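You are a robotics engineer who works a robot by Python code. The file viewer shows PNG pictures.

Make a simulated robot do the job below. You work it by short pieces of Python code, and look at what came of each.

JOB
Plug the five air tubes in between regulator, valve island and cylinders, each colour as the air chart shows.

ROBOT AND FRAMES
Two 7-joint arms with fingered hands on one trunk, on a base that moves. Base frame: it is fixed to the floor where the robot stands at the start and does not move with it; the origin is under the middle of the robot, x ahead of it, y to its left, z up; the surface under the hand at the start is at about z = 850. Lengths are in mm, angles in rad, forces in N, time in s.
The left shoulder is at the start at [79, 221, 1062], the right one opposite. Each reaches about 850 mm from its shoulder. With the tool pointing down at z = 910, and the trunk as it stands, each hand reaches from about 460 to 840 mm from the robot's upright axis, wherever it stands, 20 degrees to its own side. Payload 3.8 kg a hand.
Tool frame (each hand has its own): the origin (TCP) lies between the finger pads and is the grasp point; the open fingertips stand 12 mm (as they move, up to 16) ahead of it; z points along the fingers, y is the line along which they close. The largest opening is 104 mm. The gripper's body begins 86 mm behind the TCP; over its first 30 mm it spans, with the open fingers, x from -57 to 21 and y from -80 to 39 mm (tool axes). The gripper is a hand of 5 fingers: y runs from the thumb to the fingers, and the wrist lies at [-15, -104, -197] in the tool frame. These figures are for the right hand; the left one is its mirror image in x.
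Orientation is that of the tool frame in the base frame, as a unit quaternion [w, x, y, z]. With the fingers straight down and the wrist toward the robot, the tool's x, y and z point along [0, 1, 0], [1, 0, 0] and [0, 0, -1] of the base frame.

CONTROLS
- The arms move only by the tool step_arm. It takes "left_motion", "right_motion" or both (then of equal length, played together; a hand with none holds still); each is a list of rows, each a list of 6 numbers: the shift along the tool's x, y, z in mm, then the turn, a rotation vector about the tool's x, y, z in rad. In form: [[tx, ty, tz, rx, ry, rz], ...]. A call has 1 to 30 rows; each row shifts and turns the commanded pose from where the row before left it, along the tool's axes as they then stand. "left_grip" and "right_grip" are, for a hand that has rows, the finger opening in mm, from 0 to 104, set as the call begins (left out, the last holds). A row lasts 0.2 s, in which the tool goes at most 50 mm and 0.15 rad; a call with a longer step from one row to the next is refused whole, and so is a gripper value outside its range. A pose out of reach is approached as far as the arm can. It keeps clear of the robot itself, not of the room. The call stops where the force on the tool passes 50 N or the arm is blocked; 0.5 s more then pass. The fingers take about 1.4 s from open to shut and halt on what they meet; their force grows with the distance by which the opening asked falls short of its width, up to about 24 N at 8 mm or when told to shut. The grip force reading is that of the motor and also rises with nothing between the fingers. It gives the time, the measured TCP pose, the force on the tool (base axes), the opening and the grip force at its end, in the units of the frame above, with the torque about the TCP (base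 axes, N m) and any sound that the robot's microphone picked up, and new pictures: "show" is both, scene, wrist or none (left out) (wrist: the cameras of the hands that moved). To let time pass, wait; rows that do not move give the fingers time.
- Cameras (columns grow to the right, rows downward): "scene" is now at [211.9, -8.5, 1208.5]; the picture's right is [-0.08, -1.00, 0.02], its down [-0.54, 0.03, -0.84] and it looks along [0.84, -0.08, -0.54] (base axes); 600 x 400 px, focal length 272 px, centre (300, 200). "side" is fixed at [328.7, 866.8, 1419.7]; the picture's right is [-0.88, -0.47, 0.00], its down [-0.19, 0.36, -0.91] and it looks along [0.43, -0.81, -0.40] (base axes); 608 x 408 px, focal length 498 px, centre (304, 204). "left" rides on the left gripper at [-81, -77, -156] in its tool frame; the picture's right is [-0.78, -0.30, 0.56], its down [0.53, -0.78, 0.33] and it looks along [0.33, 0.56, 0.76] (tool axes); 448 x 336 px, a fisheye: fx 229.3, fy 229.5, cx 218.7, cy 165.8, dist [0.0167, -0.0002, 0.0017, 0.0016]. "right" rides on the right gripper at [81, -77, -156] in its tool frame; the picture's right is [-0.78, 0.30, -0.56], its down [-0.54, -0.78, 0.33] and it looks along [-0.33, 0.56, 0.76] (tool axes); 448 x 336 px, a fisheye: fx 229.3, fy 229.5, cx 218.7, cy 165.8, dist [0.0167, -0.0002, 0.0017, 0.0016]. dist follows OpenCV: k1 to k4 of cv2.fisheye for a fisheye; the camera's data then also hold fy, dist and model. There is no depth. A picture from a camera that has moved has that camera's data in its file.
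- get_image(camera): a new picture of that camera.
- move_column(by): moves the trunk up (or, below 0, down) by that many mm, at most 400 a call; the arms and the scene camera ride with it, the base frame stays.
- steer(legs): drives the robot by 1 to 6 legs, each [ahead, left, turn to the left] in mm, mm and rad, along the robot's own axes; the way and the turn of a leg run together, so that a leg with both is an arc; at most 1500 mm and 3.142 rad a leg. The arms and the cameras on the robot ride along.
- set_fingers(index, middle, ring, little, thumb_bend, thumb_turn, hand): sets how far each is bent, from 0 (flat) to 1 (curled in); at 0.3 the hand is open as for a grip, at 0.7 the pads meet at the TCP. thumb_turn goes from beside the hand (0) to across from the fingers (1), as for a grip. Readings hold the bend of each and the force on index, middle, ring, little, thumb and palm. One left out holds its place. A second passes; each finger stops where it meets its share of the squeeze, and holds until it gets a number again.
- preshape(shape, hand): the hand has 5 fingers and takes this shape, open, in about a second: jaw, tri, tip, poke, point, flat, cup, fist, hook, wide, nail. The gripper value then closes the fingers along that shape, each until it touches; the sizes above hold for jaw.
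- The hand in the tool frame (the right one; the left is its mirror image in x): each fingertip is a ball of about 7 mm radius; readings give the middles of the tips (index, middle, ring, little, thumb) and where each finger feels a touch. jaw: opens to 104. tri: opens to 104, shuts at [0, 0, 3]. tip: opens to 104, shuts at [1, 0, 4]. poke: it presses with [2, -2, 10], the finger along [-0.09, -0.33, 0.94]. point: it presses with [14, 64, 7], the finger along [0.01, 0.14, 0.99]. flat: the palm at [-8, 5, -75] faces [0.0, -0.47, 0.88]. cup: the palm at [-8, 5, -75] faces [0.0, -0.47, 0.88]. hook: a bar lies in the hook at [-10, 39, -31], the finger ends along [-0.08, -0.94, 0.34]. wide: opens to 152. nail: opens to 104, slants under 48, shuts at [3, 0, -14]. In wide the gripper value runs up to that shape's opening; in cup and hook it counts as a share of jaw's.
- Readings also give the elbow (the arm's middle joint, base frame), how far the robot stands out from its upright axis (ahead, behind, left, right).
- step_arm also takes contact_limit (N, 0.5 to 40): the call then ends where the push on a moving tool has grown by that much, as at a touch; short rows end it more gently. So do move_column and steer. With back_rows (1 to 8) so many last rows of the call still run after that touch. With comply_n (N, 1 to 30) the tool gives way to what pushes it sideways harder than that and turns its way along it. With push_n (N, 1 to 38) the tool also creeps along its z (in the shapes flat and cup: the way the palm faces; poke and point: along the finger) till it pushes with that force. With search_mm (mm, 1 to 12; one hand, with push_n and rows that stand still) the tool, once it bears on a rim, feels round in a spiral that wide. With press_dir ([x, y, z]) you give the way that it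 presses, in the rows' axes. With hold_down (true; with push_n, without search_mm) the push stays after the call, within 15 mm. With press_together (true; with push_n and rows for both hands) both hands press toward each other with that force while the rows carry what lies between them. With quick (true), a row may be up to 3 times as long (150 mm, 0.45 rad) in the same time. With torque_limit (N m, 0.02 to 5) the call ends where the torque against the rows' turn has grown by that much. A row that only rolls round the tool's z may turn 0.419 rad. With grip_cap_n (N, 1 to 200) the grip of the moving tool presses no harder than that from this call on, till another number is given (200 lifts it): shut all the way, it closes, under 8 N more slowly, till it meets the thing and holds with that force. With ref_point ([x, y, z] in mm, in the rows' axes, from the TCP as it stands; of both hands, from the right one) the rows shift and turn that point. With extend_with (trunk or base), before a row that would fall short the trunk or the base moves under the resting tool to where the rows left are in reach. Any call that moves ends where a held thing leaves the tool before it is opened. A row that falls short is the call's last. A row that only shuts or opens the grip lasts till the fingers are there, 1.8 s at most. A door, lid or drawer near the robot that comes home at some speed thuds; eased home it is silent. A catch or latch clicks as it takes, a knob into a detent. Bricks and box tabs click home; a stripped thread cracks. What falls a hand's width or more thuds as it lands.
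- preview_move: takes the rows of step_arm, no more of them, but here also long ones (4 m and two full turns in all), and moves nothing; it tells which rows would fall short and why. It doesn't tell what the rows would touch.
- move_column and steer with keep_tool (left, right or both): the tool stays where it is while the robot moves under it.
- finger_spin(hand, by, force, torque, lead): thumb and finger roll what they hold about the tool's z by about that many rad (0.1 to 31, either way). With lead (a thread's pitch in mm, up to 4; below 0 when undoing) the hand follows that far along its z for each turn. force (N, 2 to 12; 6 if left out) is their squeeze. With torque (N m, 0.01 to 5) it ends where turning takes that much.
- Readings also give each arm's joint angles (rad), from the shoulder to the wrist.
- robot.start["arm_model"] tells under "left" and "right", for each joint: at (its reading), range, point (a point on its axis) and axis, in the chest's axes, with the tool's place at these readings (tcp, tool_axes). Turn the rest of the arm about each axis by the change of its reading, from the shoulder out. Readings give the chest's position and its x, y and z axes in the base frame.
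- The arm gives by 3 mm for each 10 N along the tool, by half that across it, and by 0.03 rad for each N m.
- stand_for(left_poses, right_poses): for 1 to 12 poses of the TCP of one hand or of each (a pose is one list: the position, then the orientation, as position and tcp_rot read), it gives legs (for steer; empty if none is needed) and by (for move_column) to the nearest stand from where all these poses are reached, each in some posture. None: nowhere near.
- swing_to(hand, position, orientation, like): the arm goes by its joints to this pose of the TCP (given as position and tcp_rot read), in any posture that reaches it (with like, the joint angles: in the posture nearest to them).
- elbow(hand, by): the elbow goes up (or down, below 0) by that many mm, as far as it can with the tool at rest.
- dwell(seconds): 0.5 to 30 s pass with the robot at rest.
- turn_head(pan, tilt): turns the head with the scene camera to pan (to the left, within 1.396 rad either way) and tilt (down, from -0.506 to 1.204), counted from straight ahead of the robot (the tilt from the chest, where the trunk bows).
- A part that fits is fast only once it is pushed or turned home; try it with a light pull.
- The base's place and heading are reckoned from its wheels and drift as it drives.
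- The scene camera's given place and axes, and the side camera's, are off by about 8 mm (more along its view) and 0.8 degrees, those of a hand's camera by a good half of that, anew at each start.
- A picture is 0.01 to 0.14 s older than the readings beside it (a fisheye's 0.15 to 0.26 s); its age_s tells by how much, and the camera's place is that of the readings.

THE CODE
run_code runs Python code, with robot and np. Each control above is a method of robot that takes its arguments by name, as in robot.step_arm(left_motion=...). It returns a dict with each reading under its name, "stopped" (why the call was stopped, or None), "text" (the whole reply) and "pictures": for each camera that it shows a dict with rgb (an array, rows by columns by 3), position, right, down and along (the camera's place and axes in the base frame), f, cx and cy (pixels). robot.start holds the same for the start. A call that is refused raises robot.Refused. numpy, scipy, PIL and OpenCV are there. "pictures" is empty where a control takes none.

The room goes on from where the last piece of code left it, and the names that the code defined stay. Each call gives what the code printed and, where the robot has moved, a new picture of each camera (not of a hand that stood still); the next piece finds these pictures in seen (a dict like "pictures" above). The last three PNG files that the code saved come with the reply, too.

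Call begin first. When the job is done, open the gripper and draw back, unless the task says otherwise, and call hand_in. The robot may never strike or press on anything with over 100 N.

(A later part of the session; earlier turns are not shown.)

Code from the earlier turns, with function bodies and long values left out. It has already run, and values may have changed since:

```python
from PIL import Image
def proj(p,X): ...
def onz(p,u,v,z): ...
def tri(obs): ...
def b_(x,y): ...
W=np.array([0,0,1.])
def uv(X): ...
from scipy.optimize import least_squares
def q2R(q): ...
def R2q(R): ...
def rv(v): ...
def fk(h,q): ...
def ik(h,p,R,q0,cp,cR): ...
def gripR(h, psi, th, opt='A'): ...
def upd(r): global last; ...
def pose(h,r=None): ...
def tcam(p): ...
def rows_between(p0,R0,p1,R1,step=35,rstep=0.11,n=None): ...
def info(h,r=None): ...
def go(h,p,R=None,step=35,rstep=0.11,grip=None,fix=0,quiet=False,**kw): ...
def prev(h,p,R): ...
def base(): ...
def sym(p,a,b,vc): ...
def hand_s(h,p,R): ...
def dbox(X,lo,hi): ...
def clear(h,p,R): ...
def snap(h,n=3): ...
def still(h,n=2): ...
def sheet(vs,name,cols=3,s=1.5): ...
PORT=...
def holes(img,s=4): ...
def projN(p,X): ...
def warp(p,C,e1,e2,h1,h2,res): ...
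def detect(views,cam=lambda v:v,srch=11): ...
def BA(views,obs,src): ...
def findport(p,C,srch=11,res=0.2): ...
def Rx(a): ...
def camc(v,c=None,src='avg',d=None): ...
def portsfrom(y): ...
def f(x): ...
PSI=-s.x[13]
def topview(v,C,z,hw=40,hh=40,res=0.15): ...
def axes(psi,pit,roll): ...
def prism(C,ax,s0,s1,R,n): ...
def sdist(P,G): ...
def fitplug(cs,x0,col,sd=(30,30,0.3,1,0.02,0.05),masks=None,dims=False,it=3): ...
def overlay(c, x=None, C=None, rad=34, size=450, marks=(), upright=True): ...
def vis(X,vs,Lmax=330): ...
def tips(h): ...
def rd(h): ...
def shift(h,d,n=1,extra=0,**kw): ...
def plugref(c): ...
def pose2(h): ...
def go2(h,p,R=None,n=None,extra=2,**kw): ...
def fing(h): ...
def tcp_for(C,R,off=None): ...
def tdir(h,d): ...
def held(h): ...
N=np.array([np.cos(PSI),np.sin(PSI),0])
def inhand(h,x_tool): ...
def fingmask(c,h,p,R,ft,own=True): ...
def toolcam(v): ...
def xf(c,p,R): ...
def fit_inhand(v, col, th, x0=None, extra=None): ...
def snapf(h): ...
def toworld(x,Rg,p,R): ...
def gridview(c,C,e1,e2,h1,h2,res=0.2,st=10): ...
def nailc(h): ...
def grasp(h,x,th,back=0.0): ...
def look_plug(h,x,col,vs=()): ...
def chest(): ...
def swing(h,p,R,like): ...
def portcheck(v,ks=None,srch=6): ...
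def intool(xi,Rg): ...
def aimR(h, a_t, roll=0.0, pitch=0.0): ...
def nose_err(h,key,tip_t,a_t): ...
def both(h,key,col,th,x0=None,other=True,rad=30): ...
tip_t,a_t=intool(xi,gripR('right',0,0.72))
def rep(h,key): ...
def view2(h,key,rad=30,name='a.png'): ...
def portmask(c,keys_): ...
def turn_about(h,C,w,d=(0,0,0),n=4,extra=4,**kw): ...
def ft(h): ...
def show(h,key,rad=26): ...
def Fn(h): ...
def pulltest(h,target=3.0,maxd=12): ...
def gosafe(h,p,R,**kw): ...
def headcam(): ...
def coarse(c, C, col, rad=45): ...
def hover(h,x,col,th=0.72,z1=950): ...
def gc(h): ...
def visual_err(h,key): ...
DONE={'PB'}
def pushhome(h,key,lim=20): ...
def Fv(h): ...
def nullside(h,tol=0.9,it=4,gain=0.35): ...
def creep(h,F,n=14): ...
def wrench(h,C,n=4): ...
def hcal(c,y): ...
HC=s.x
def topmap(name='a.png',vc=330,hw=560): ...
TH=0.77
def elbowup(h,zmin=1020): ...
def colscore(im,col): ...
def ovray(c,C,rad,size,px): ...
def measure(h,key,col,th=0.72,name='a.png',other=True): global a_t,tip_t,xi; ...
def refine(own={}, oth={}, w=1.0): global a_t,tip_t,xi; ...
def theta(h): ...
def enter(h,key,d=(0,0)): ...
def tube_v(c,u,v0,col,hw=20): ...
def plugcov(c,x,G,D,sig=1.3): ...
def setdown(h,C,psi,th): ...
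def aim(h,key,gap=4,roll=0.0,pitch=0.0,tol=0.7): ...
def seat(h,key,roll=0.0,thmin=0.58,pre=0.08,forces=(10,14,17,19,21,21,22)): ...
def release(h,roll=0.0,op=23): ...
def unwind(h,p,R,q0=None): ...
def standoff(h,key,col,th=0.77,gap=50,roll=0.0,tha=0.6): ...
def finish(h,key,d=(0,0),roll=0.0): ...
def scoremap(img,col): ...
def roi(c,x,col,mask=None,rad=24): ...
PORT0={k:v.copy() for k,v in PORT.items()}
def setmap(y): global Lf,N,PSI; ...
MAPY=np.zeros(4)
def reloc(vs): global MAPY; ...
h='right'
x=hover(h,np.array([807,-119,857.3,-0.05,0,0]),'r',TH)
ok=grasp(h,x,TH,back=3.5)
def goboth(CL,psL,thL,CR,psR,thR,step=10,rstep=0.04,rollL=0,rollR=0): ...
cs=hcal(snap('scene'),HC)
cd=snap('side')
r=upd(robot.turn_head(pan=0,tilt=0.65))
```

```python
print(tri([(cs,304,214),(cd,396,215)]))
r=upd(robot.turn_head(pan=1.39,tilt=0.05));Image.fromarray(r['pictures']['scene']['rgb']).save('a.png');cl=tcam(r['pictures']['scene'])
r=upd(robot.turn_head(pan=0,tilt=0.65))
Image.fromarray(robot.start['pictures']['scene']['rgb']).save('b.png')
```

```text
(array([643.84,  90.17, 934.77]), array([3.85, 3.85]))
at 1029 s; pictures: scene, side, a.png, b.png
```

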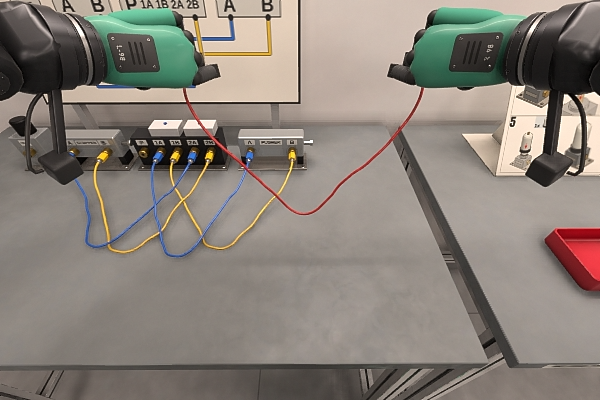

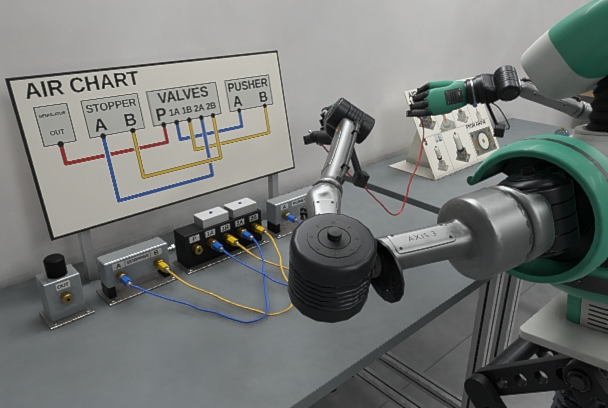

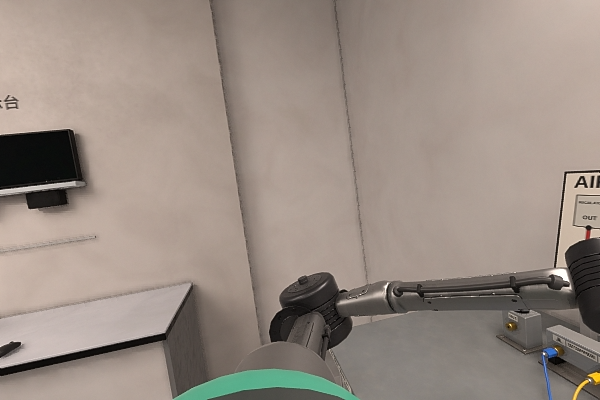

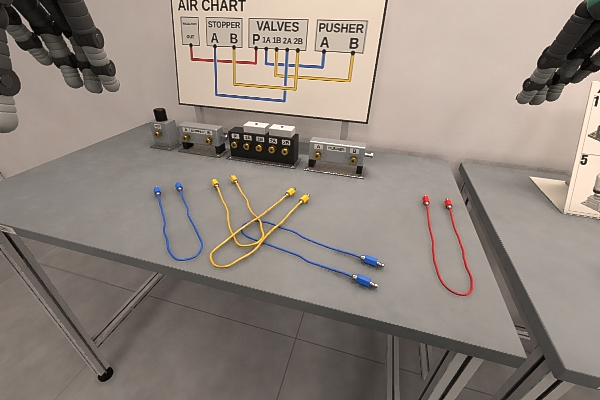

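```python
for z in (700,800,900):
    print(z,onz(cl,165,335,z).round(0),onz(cl,0,370,z).round(0),onz(cl,190,283,z).round(0))
r=upd(robot.steer(legs=[[0,260,0]]));print(r['stopped'],base());fing('left');fing('right')
```

```text
700 [-217. 1554.  700.] [-903. 1562.  700.] [-256. 2287.  700.]
800 [-139. 1345.  800.] [-720. 1351.  800.] [-172. 1964.  800.]
900 [ -61. 1135.  900.] [-536. 1140.  900.] [ -89. 1642.  900.]
None (array([202.1, 344.5]), 0.005, array([ 210.7,  344.2, 1154.8]), array([ 0.92, -0.36, -0.14]))
left open 9.6 grip 10.6 ff [8.9, 0.1, 0.0, 0.1, 8.7, 0.0] tips [-2.4, 10.9, -13.3] [-3.1, -14.2, -14.6] touch [[-1.8, 7.4, -11.5], None, None, None, [-2.3, -8.2, -9.9]] F [-0.   0.1  0.3] []
right open 9.2 grip 10.9 ff [10.5, 0.0, 0.1, 0.0, 10.3, 0.0] tips [3.5, 11.3, -12.5] [2.5, -14.4, -15.4] touch [[3.6, 6.2, -11.8], None, None, None, [2.1, -8.6, -11.3]] F [ 0.1  0.  -0.5] []
at 1031 s; pictures: scene, right, left, side
```

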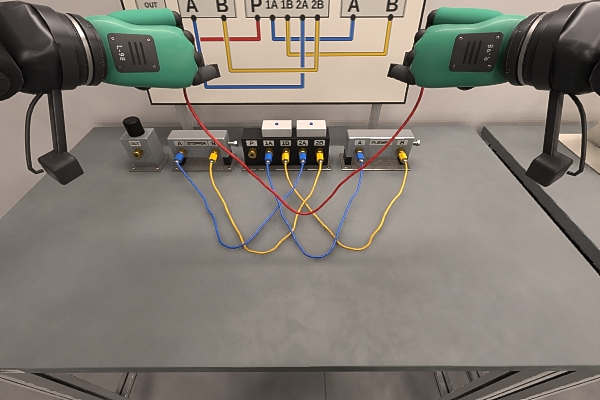

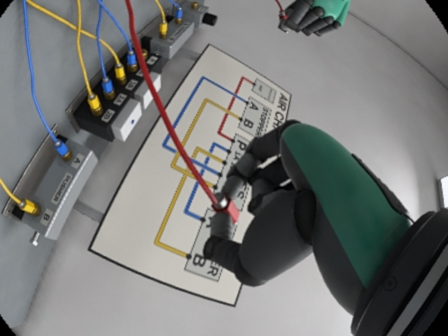

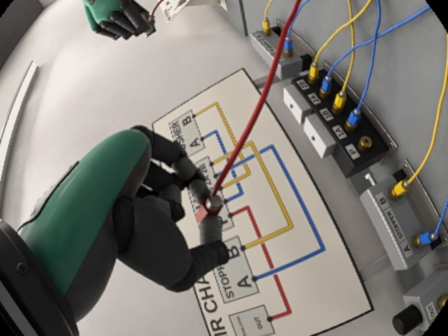

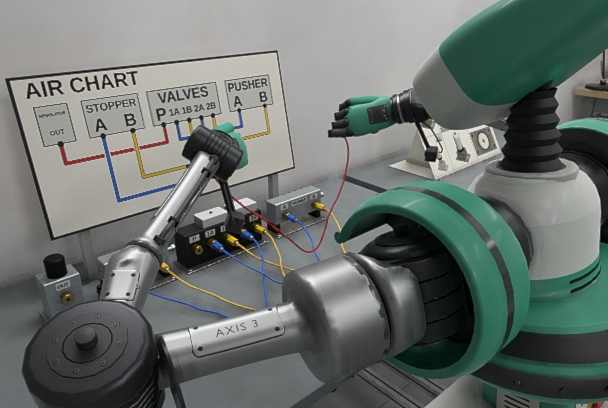

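```python
r=upd(robot.steer(legs=[[0,225,0]]));print(r['stopped'],base())
goboth([690,760,1060],0.0,1.0,[690,470,1060],0.0,1.0)
goboth([745,760,960],0.0,0.8,[745,480,960],0.0,0.8)
```

```text
None (array([197.9, 569.8]), 0.001, array([ 207.6,  568.4, 1155.8]), array([ 0.92, -0.36, -0.14]))
left p [ 704.   761.  1056.3] F [0.1 0.1 0.5] open 9.6 grip 10.6 elb [ 298. 1082. 1142.] q [ 1.27  1.48 -1.04  2.3   1.48 -0.55 -1.06] stop None
right p [ 702.9  473.7 1054.3] F [-0.2  0.2 -0.9] open 9.1 grip 10.6 elb [ 384.   96. 1087.] q [ 1.14  1.12 -0.89  2.34  1.   -0.83 -0.66] stop None
left open 9.6 grip 10.6 ff [8.8, 0.1, 0.1, 0.0, 8.7, 0.0] tips [-2.4, 10.9, -13.3] [-1.8, -14.3, -14.9] touch [[-1.2, 6.5, -12.1], None, None, None, [-2.5, -7.6, -9.9]] F [0.1 0.1 0.5] []
right open 9.1 grip 10.6 ff [10.4, 0.0, 0.0, 0.1, 10.3, 0.1] tips [3.5, 11.3, -12.5] [2.5, -14.4, -15.4] touch [[3.5, 6.3, -11.9], None, None, None, [2.1, -9.0, -10.7]] F [-0.2  0.2 -0.9] []
left p [755.8 758.8 953.3] F [ 0.1 -0.1 -0.6] open 9.6 grip 10.9 elb [ 359. 1061. 1099.] q [ 1.18  1.23 -1.12  1.99  1.52 -0.61 -1.2 ] stop None
right p [757.7 481.  955.4] F [0.9 0.  0. ] open 9.1 grip 11.1 elb [ 413.  126. 1051.] q [ 1.09  0.94 -1.01  2.02  1.1  -0.78 -0.84] stop None
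left open 9.6 grip 10.9 ff [8.8, 0.0, 0.0, 0.0, 8.8, 0.0] tips [-2.4, 10.9, -13.3] [-1.8, -14.3, -14.9] touch [[-1.3, 7.0, -12.1], None, None, None, [-2.5, -8.3, -9.9]] F [ 0.1 -0.1 -0.6] []
right open 9.1 grip 11.1 ff [10.2, 0.1, 0.0, 0.0, 10.4, 0.0] tips [3.5, 11.3, -12.5] [4.6, -13.7, -14.9] touch [[3.3, 7.0, -12.5], None, None, None, [3.2, -8.4, -11.3]] F [0.9 0.  0. ] []
at 1039 s; pictures: scene, right, left, side
```

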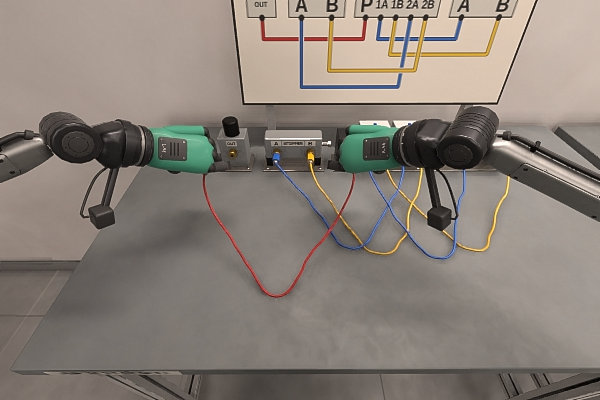

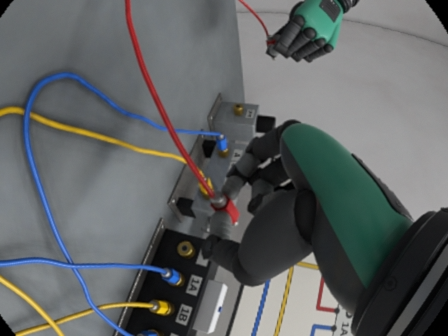

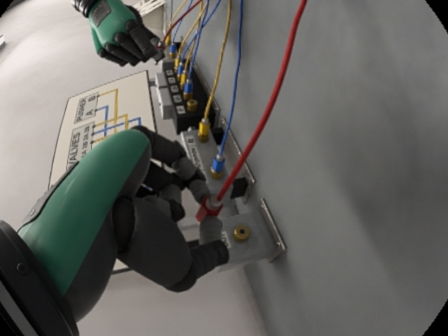

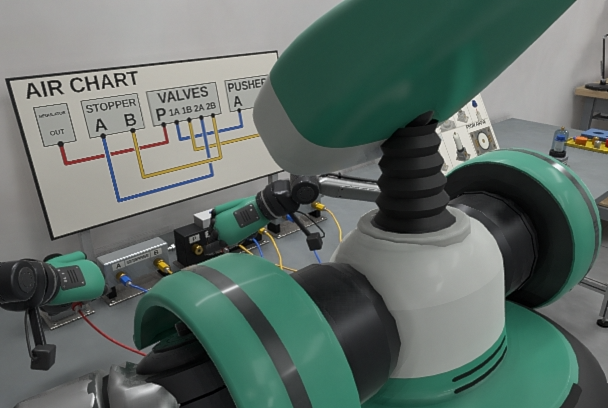

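```python
still('left');vl=snapf('left');vr=snapf('right');print(MAPY)
for nm,v in [('L',vl),('R',vr)]:
    for k in ['P','OUT']:
        Y,s,im,q=findport(camc(v),PORT[k],22);print(nm,k,(Y-PORT[k]).round(1),round(s,2))
sheet([overlay(camc(v),C=PORT[k],rad=45,size=400,marks=[PORT[k]]) for v in (vl,vr) for k in ('OUT','P')],'a.png',2,1)
for v in (vl,vr):
    xi,e,c,Rg,mid=fit_inhand(v,'r',TH);print(xi,e,mid)
```

```text
[ 1.72  1.76 -0.06 -4.22]
L P [  0.  -12.4  -1. ] 0.88
L OUT [ 0.  -8.4 -1.6] 0.98
R P [ 0.  -6.  -1.6] 0.97
R OUT [ 0.   0.4 -2.4] 0.92
[-9.87  1.67  6.41  0.06  0.19 -0.22] 0.1163199232393905 [-11.32   1.7    8.66]
[-6.28 -1.32  7.5  -0.01  0.2  -0.93] 0.14310080188772947 [-11.98  -1.35   7.61]
at 1039 s; pictures: scene, side, a.png
```

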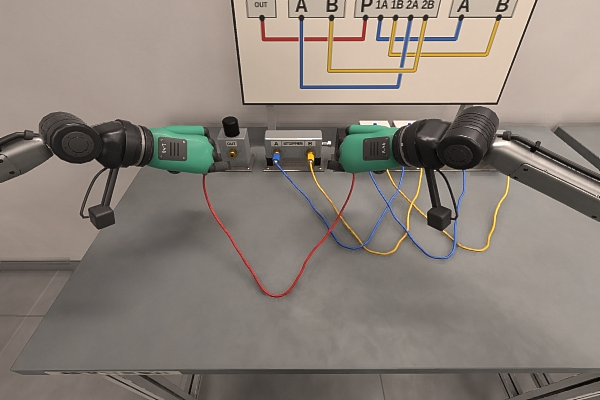

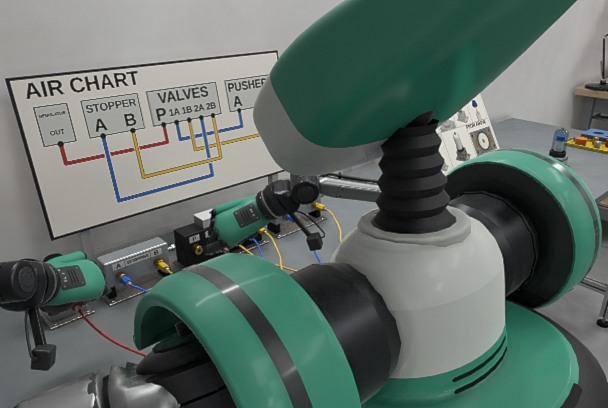

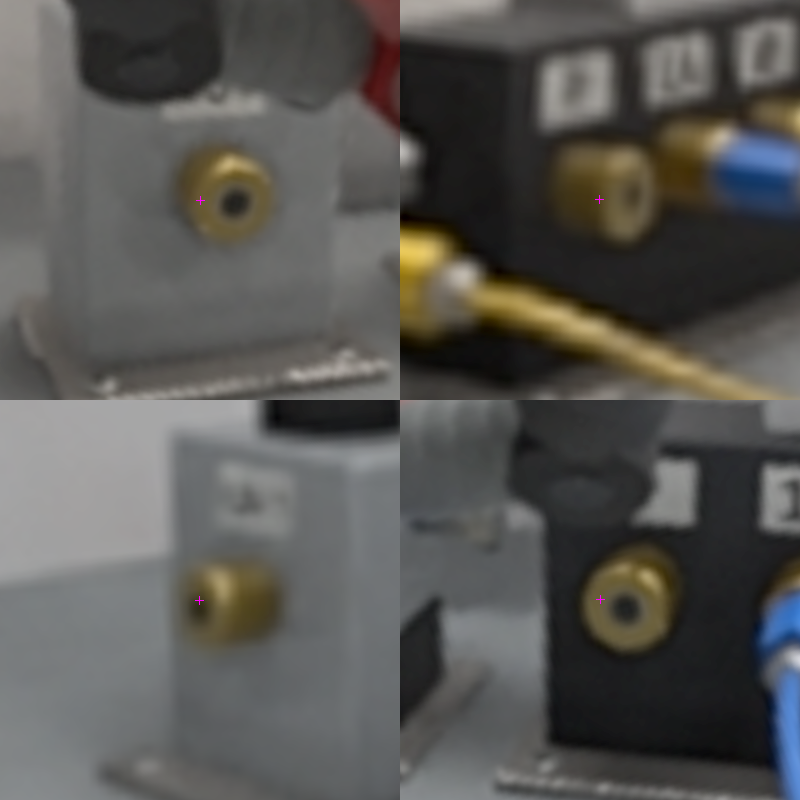

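```python
goboth([775,735,925],0.0,0.7,[775,500,925],0.0,0.7)
still('left');vl2=snapf('left');vr2=snapf('right')
def reloc2(vs,smin=0.86):
    global MAPY
    for srch in [16,5]:
        ob=[]
        for v in vs:
            c=camc(v)
            for k in ['P','OUT']:
                if k in DONE: continue
                Y,s,im,q=findport(c,PORT[k],srch)
                if s>smin: ob.append((c,k,proj(c,Y),v['h'],s))
        def f(y):
            Q=rv([0,0,y[3]/1000]);c0=np.array([870,394,0.])
            return np.r_[np.concatenate([proj(c,c0+Q@(PORT0[k]-c0)+y[:3])-px for c,k,px,_,_ in ob]),(y-MAPY)*[0.03,0.03,0.6,0.05]]
        s=least_squares(f,MAPY,loss='soft_l1');setmap(s.x)
    MAPY=s.x;print('map',s.x,[(o[1],o[3],round(float(o[4]),2)) for o in ob],'res',s.fun[:-4].round(1))
reloc2([vl,vr,vl2,vr2]);print(PORT['P'],PORT['OUT'],PSI)
sheet([overlay(camc(v),C=PORT[k],rad=45,size=400,marks=[PORT[k]]) for v in (vl2,vr2) for k in ('OUT','P')],'a.png',2,1)
```

```text
left p [784.6 733.8 914.7] F [ 0.6 -0.3  0.2] open 9.6 grip 10.6 elb [ 399. 1034. 1079.] q [ 1.22  1.04 -1.19  1.81  1.51 -0.68 -1.19] stop None
right p [784.8 501.6 915.3] F [-0.3 -0.2 -0.2] open 9.1 grip 10.8 elb [ 443.  162. 1036.] q [ 1.11  0.79 -1.06  1.81  1.15 -0.81 -0.91] stop None
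left open 9.6 grip 10.6 ff [8.8, 0.0, 0.0, 0.0, 8.8, 0.1] tips [-2.4, 10.9, -13.3] [-1.8, -14.3, -14.9] touch [[-1.1, 7.2, -11.5], None, None, None, [-2.0, -7.1, -9.2]] F [ 0.6 -0.3  0.2] []
right open 9.1 grip 10.8 ff [10.4, 0.0, 0.0, 0.0, 10.6, 0.1] tips [3.5, 11.3, -12.5] [3.1, -14.0, -15.1] touch [[2.8, 6.4, -13.4], None, None, None, [3.0, -9.3, -11.1]] F [-0.3 -0.2 -0.2] []
map [-2.7  -4.6  -0.11  0.28] [('P', 'left', 0.88), ('OUT', 'left', 0.97), ('P', 'right', 0.97), ('OUT', 'right', 0.92), ('P', 'left', 0.9), ('P', 'right', 0.97), ('OUT', 'right', 0.94)] res [ 0.3 -0.1  0.4  0.   0.1 -0.5  0.1 -0.3  0.1 -0.2  0.3  0.6  0.2  0.4]
[866.15 469.78 900.2 ] [862.06 745.13 900.2 ] 0.014865212004730568
at 1042 s; pictures: scene, right, left, side, a.png
```

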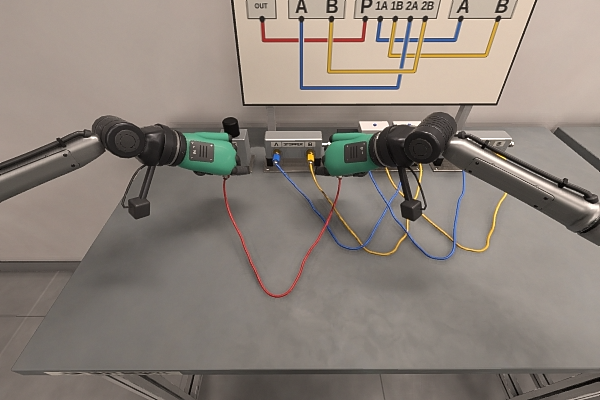

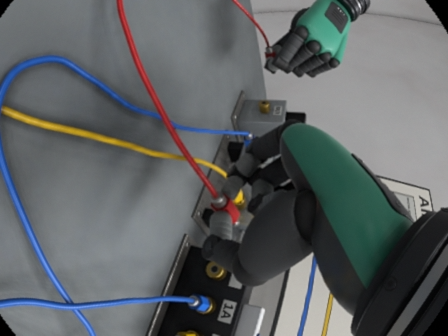

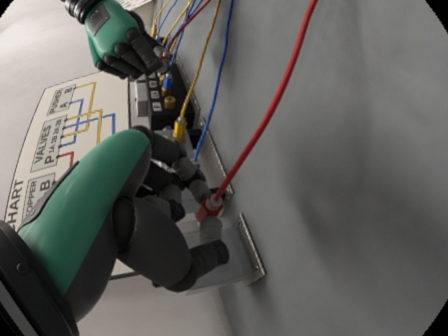

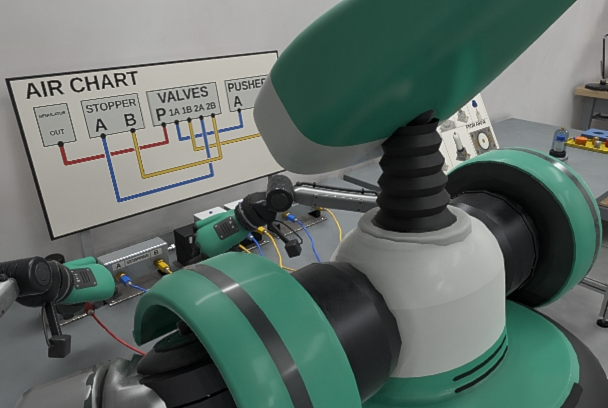

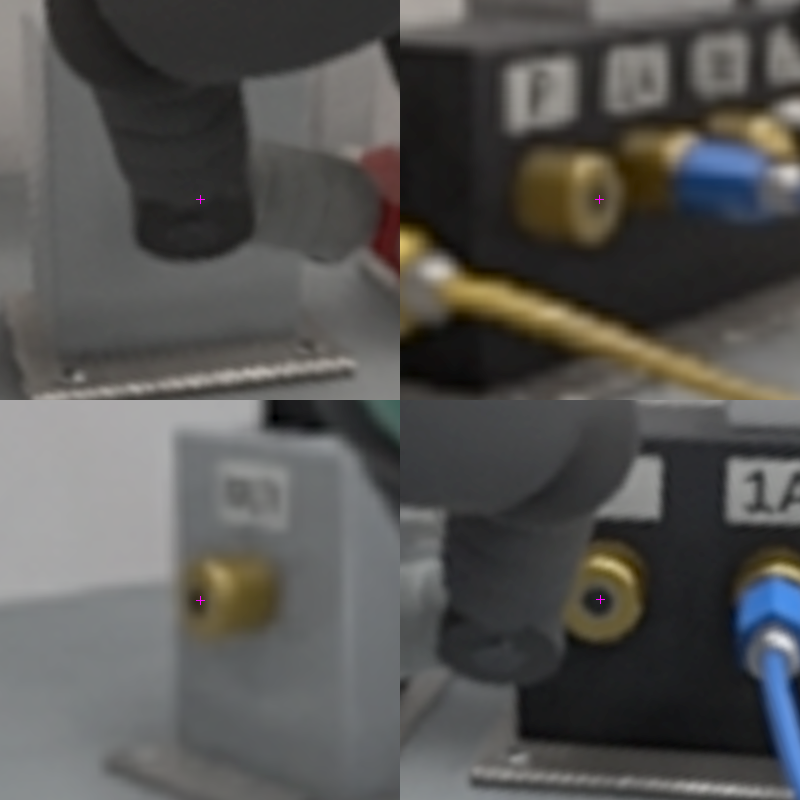

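```python
setdown('right',[790,482],0.0,0.6)
gosafe('right',[790,440,1000],gripR('right',0.2,0.85))
gosafe('right',[835,745-190,1015],gripR('right',0.55,0.95))
h='left'
standoff(h,'OUT','r',TH,gap=45,roll=0.0,tha=0.62)
```

```text
right open 8.9 grip 13.0 ff [12.2, 0.1, 0.0, 0.1, 12.3, 0.0] tips [2.8, 10.8, -14.6] [3.1, -14.1, -15.4] touch [[1.8, 6.8, -11.2], None, None, None, [3.5, -8.9, -11.6]] F [-0.5 -0.2  1. ] []
stopped in row 13 (right hand): the force on the tool changed by as much as was asked; the commanded pose now lies on the row's line, as far along as the tool got
right p [ 788.9  439.8 1001.1] F [ 1.  -0.3  0.9] open 27.1 grip 0.0 elb [ 416.  124. 1066.] q [ 1.13  0.97 -0.88  1.82  1.62 -0.85 -1.44] stop None
right p [ 832.6  554.9 1014.8] F [-0.6  0.6 -0.9] open 27.1 grip 0.1 elb [ 493.  218. 1055.] q [ 1.25  0.55 -0.9   1.4   1.77 -1.02 -1.9 ] stop None
left p [804.  742.2 891.7] F [-0.4 -0.1  0.4] open 8.6 grip 11.2 elb [ 415. 1017. 1070.] q [ 1.22  0.96 -1.18  1.65  1.61 -0.75 -1.28] stop None
left open 8.6 grip 11.2 ff [9.0, 0.0, 0.0, 0.1, 9.0, 0.1] tips [-2.6, 10.4, -12.6] [-3.3, -14.4, -14.4] touch [[-2.3, 6.5, -11.8], None, None, None, [-2.3, -8.8, -10.3]] F [-0.4 -0.1  0.4] []
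inhand [-11.64   1.95   6.56   0.     0.14   0.55] 0.123 [-11.52   2.     7.64]
port offsets (v,z) {}
at 1055 s; pictures: scene, right, left, side, a.png
```

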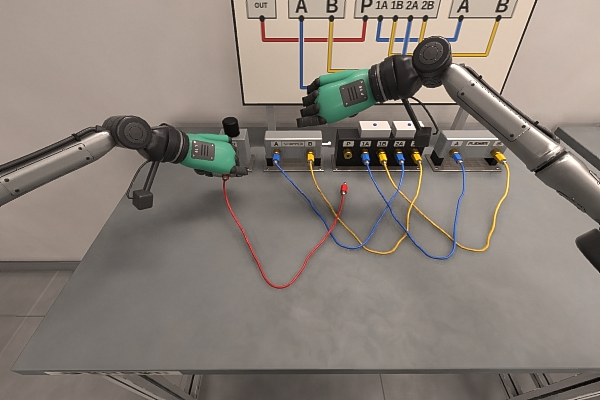

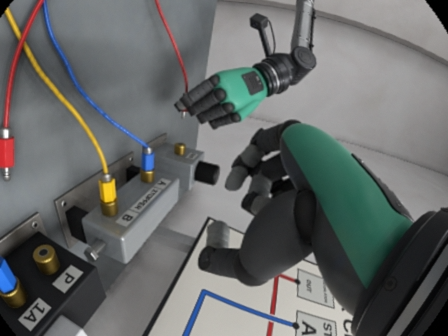

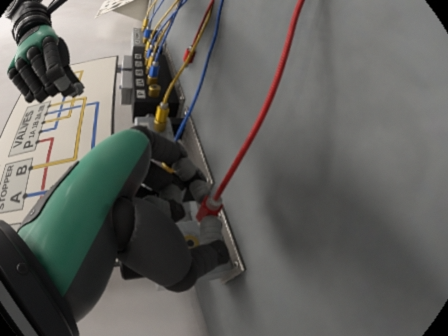

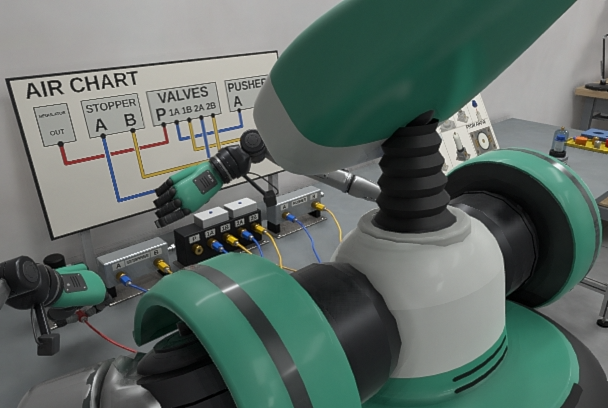

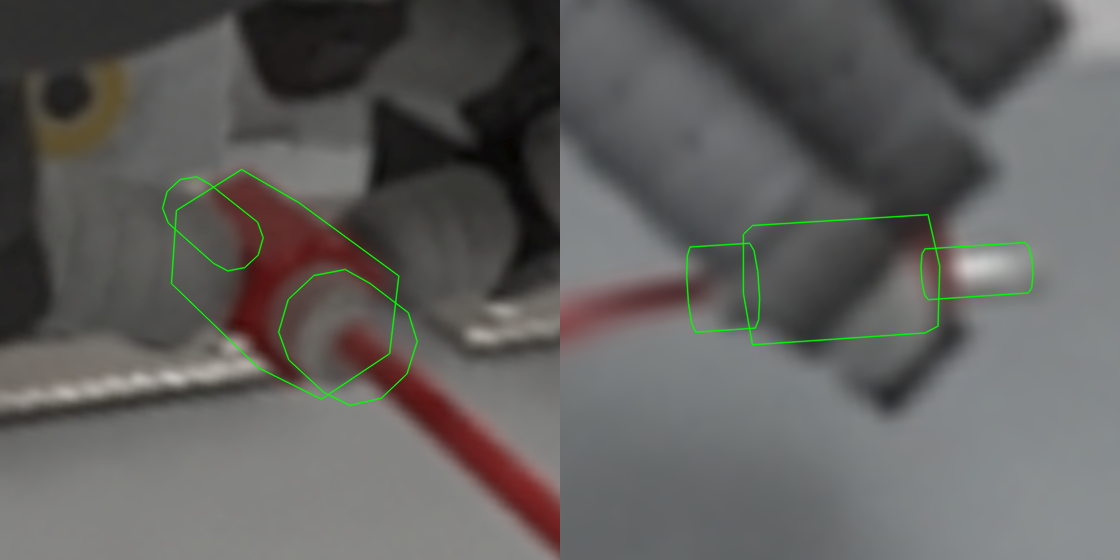

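```python
refine(own={'nose':(191,201),'tail':(340,337)},oth={'nose':(495,271),'tail':(155,295)},w=1.5)
R=aimR(h,a_t,0);print(np.arccos(-R[2,2]),clear(h,PORT['OUT']-R@tip_t+N*13+[7,5,0],R))
cr=camc(snap('right'));cs=hcal(snap('scene'),HC)
print(tri([(cr,218,173),(cs,230,119)]),tri([(cr,197,171),(cs,231,135)]))
```

```text
refined [-8.55  1.18  6.32 -0.03  0.14  0.58]
0.6329830269538353 [ 31.   8. 242.  11.  89.]
(array([898.37, 742.64, 974.23]), array([1.36, 1.36])) (array([906.5 , 749.85, 932.34]), array([2.43, 2.43]))
at 1055 s; pictures: b.png
```

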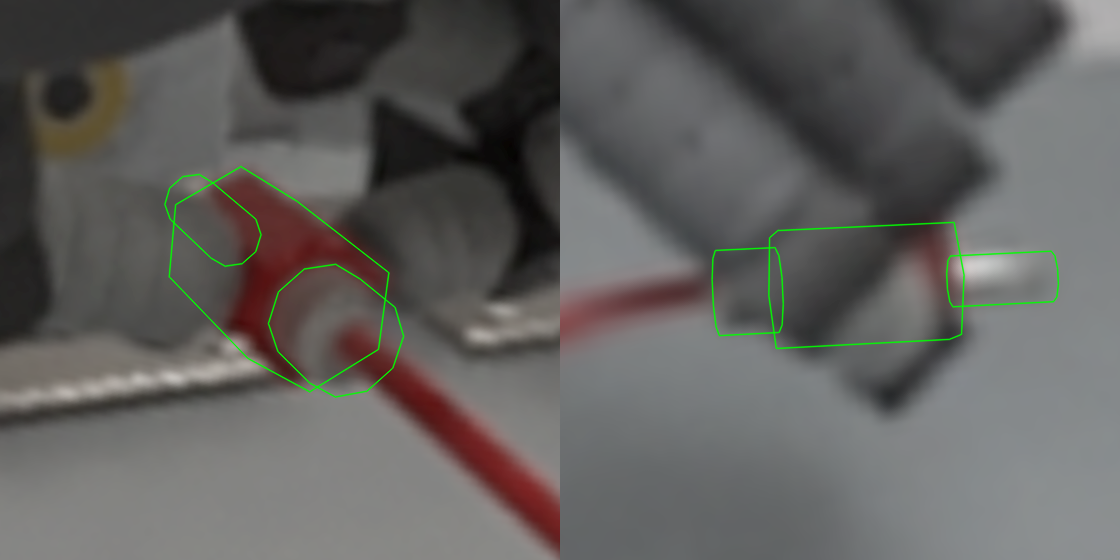

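```python
e=aim(h,'OUT',roll=0.0,gap=3.5);print(theta(h));view2(h,'OUT',rad=24)
```

```text
vis err [-15.44   1.02  -1.11] axis [0.01 0.  ] off [0. 0. 0.] []
vis err [-10.49   0.21  -0.73] axis [0.01 0.  ] off [0. 0. 0.] []
vis err [-4.95 -0.27  1.89] axis [ 0.01 -0.  ] off [0. 0. 0.] []
vis err [-5.32 -0.18 -1.46] axis [ 0.01 -0.  ] off [0. 0. 0.] []
vis err [-5.24 -0.09  0.16] axis [ 0.01 -0.  ] off [0. 0. 0.] []
left p [839.9 743.5 892. ] F [-1.3 -0.5  0.4] open 8.3 grip 11.0 elb [ 437.  996. 1065.] q [ 1.24  0.86 -1.17  1.49  1.6  -0.76 -1.32] stop None
left open 8.3 grip 11.0 ff [8.4, 0.0, 0.0, 0.0, 8.4, 0.0] tips [-3.6, 11.6, -12.9] [-4.1, -13.5, -14.8] touch [[-3.5, 6.4, -13.6], None, None, None, [-3.4, -7.9, -10.8]] F [-1.3 -0.5  0.4] []
0.6324217057901178
at 1062 s; pictures: scene, left, side, a.png
```

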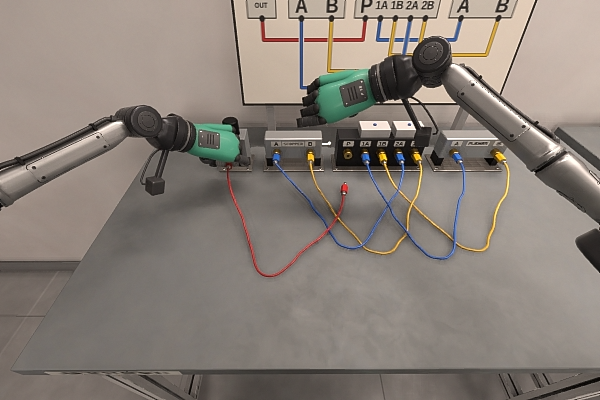

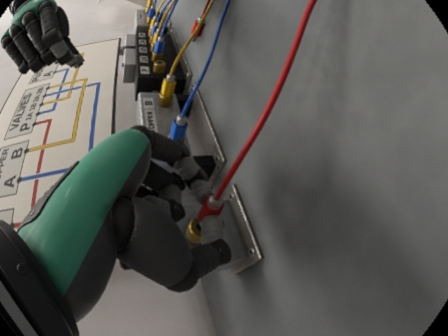

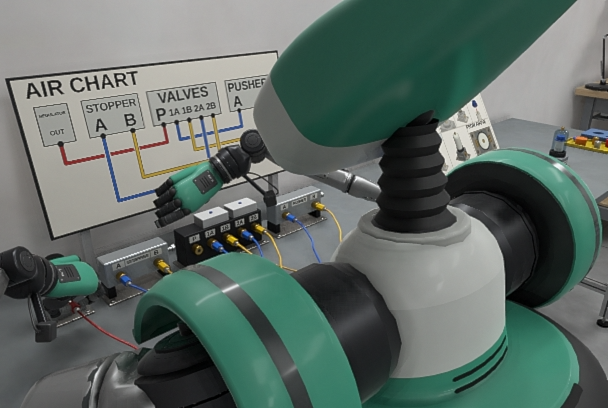

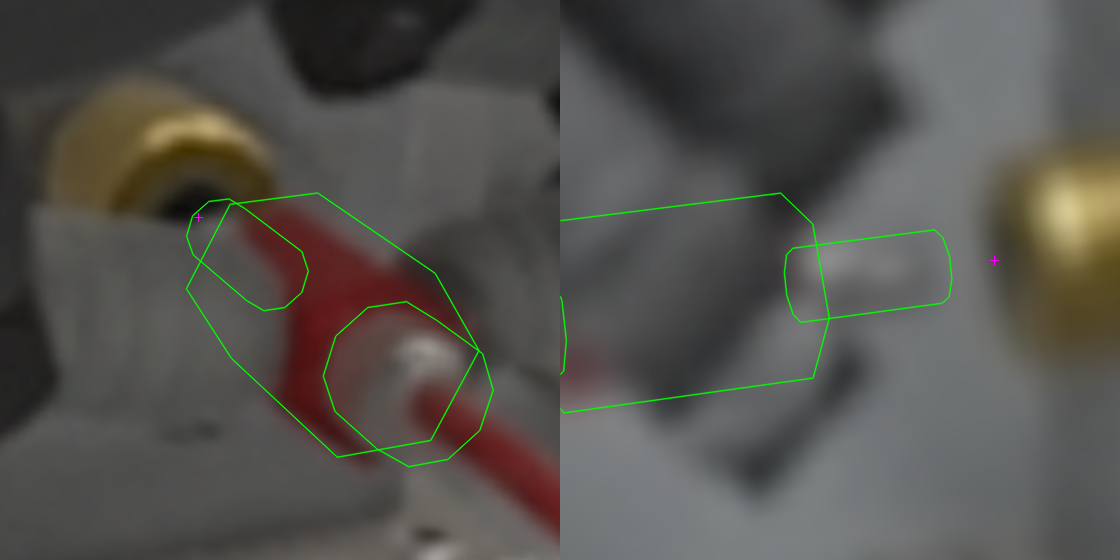

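```python
shift(h,N*3+W*0.3,n=2,extra=3);e=visual_err(h,'OUT');view2(h,'OUT',rad=24,name='b.png')
ok=finish(h,'OUT',(float(np.clip(0.1-e[1],-1,1))*0.7,float(np.clip(0.5-e[2],-1,1))*0.7),0.0);print(ok,DONE)
```

```text
vis err [-3.42 -0.6   1.04] axis [0.01 0.  ] off [0. 0. 0.] []
nose [ 6.5 -0.   0.5] F [-1.2 -1.3  0.2] open 8.4 ff [20.2, 0.0, 0.1, 0.1, 18.6, 0.0] ["stopped in row 11 (left hand): the force on the tool changed by as much as was asked; the commanded pose now lies on the row's line, as far along as the tool got"]
F [-1.3 -1.   0.1] M [ 0.04 -0.02 -0.02] ff 13.0 11.0 mid [839.4 745.  902.1] []
left open 7.4 grip 13.2 ff [13.0, 0.1, 0.1, 0.0, 11.0, 0.0] tips [-4.5, 10.5, -12.9] [-2.9, -13.4, -15.2] touch [[-1.2, 5.7, -9.5], None, None, None, [-3.4, -7.7, -11.7]] F [-1.3 -1.9 -1.9] []
F [-1.3 -2.2 -0.8] M [ 0.01  0.02 -0.04] ff 22.5 20.3 mid [840.3 745.6 902.7] []
F [-5.3 -2.8 -0.7] M [ 0.03 -0.04  0.  ] ff 24.0 20.8 mid [844.5 745.3 904. ] []
  F [-7.9 -3.3 -1.4] M [  9. -10. -10.] th 0.63
F [-11.5  -0.9  -0.5] M [-0.01 -0.06  0.03] ff 24.8 23.2 mid [848.9 744.2 902. ] []
  F [-9.3 -1.1 -1. ] M [-26.   3.  23.] th 0.64
F [-9.9 -1.8  0.2] M [ 0.01 -0.09  0.01] ff 25.0 23.6 mid [849.2 744.3 901.7] ['heard: snap']
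SNAP True
left open 7.9 grip 23.7 ff [25.0, 0.0, 0.0, 0.0, 23.6, 0.0] tips [-3.7, 11.0, -12.8] [-3.6, -13.5, -15.0] touch [[-0.4, 5.3, -8.7], None, None, None, [-0.7, -8.0, -9.6]] F [-10.2  -1.2   0. ] ['heard: snap']
back 2.5 F -6.1; back 5.0 F -1.8; back 6.7 F 0.1; back 7.7 F 3.4; HOLDS
F [ 3.4 -0.8 -2.6] M [-0.    0.03  0.07] ff 20.6 19.6 mid [847.5 744.6 902.3] []
left open 23.1 grip 0.1 ff [0.0, 0.0, 0.1, 0.1, 0.1, 0.0] tips [-2.0, 19.3, -14.2] [-2.3, -20.5, -15.1] touch None F [-0.1  0.3 -0.4] []
F [-0.6 -0.3  0.7] M [0.02 0.02 0.01] ff 0.1 0.1 mid [835.8 745.2 926.2] []
left p [804.8 744.1 960.3] F [-0.1 -0.6 -0.7] open 23.1 grip 0.0 elb [ 426. 1016. 1083.] q [ 1.28  0.96 -1.08  1.67  1.64 -0.9  -1.28] stop None
True {'A2', 'B1', 'OUT', 'B2', 'PB', 'PA', 'SB', 'SA', 'A1'}
at 1091 s; pictures: scene, left, side, b.png, a.png
```

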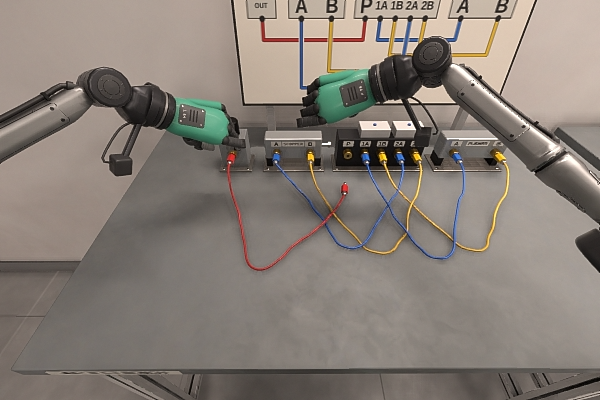

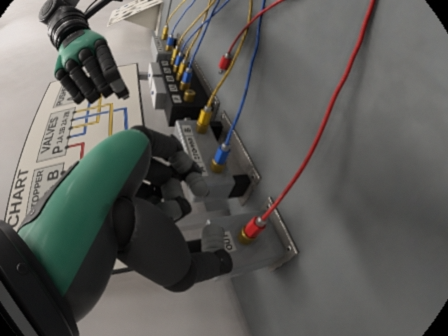

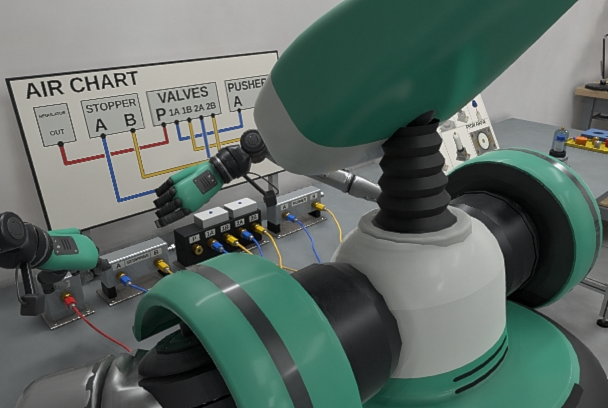

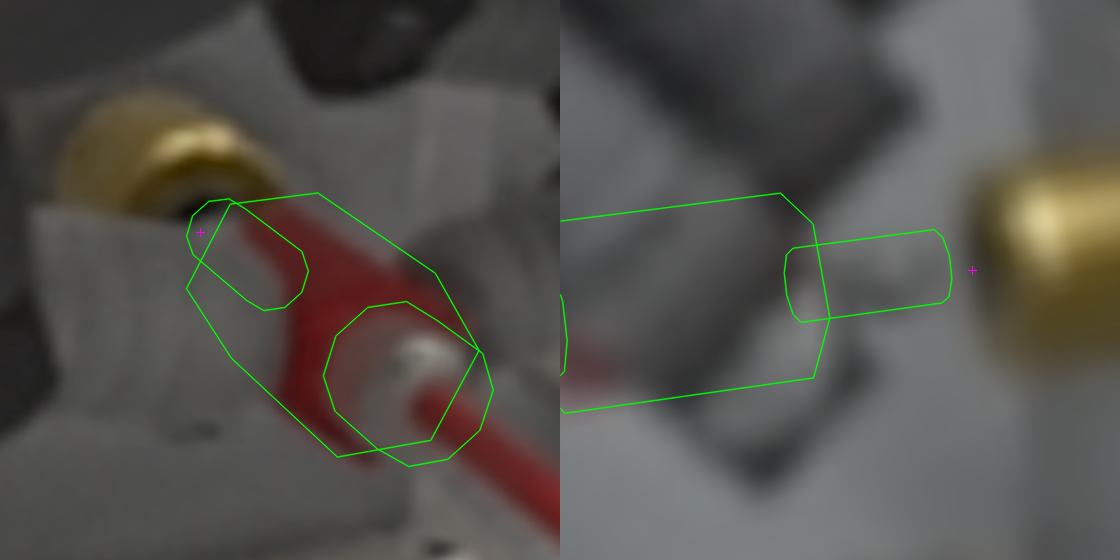

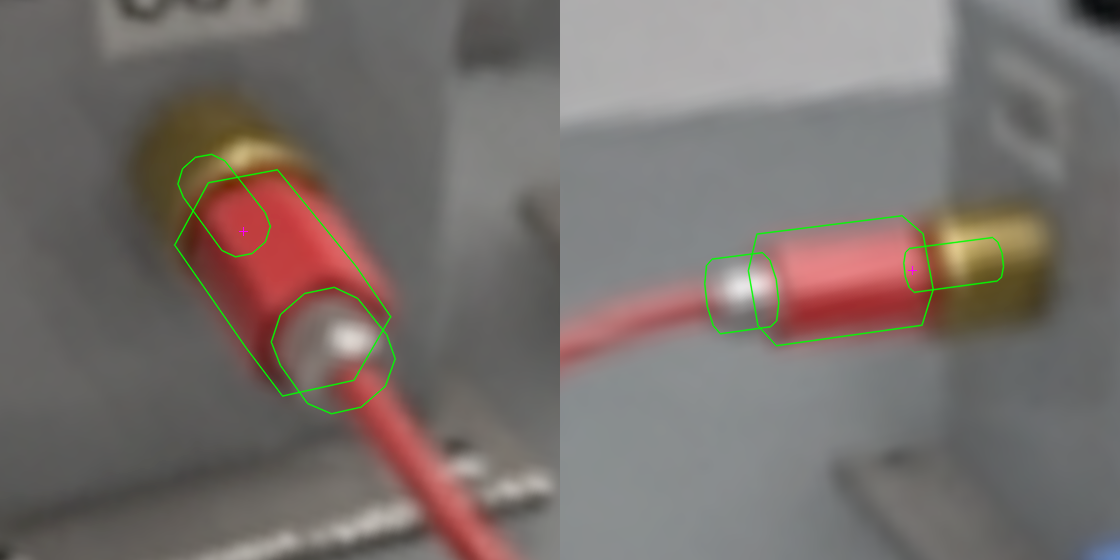

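```python
gosafe('right',[830,470-195,1015],gripR('right',0.55,0.95))
h='left'
upd(robot.step_arm(left_motion=[[0]*6]*3,left_grip=27.5))
gosafe(h,[780,700,985],gripR(h,0,0.72))
c=topmap('b.png',vc=500,hw=400)
x=hover(h,np.array([792,482,857.3,0.0,0,0]),'r',TH)
elbowup(h,1020);fing(h)
```

```text
right p [ 829.8  276.9 1016.9] F [-0.1 -0.2 -0.8] open 27.1 grip 0.0 elb [ 434.  137. 1069.] q [ 1.19  0.88 -0.65  1.1   2.07 -1.47 -2.37] stop None
left p [780.8 700.2 983.2] F [-0.7 -0.4 -0.7] open 26.8 grip 0.1 elb [ 419. 1021. 1096.] q [ 1.31  0.99 -1.13  1.88  1.44 -0.81 -1.02] stop None
left p [802.4 481.9 944.5] F [-0.3 -0.4 -0.5] open 26.8 grip 0.1 elb [ 513.  873. 1060.] q [ 1.34  0.36 -1.28  1.57  0.89 -0.82 -0.6 ] stop None
port offsets (v,z) {'P': array([1.2, 0.4])}
far [796.5  481.16 857.3   -0.14  -0.     0.05] 0.101
left p [809.  481.  877.7] F [0.2 0.3 0.3] open 26.8 grip 0.2 elb [ 507.  867. 1039.] q [ 1.29  0.36 -1.36  1.44  1.08 -0.61 -0.9 ] stop None
plug [796.84 480.53 857.3   -0.16  -0.    -0.03] 0.131
left open 26.8 grip 0.1 ff [0.0, 0.1, 0.1, 0.0, 0.0, 0.0] tips [-2.4, 21.3, -14.2] [-1.1, -21.4, -15.4] touch None F [-1.1  0.5  0. ] []
at 1099 s; pictures: scene, right, left, side, b.png, a.png
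```

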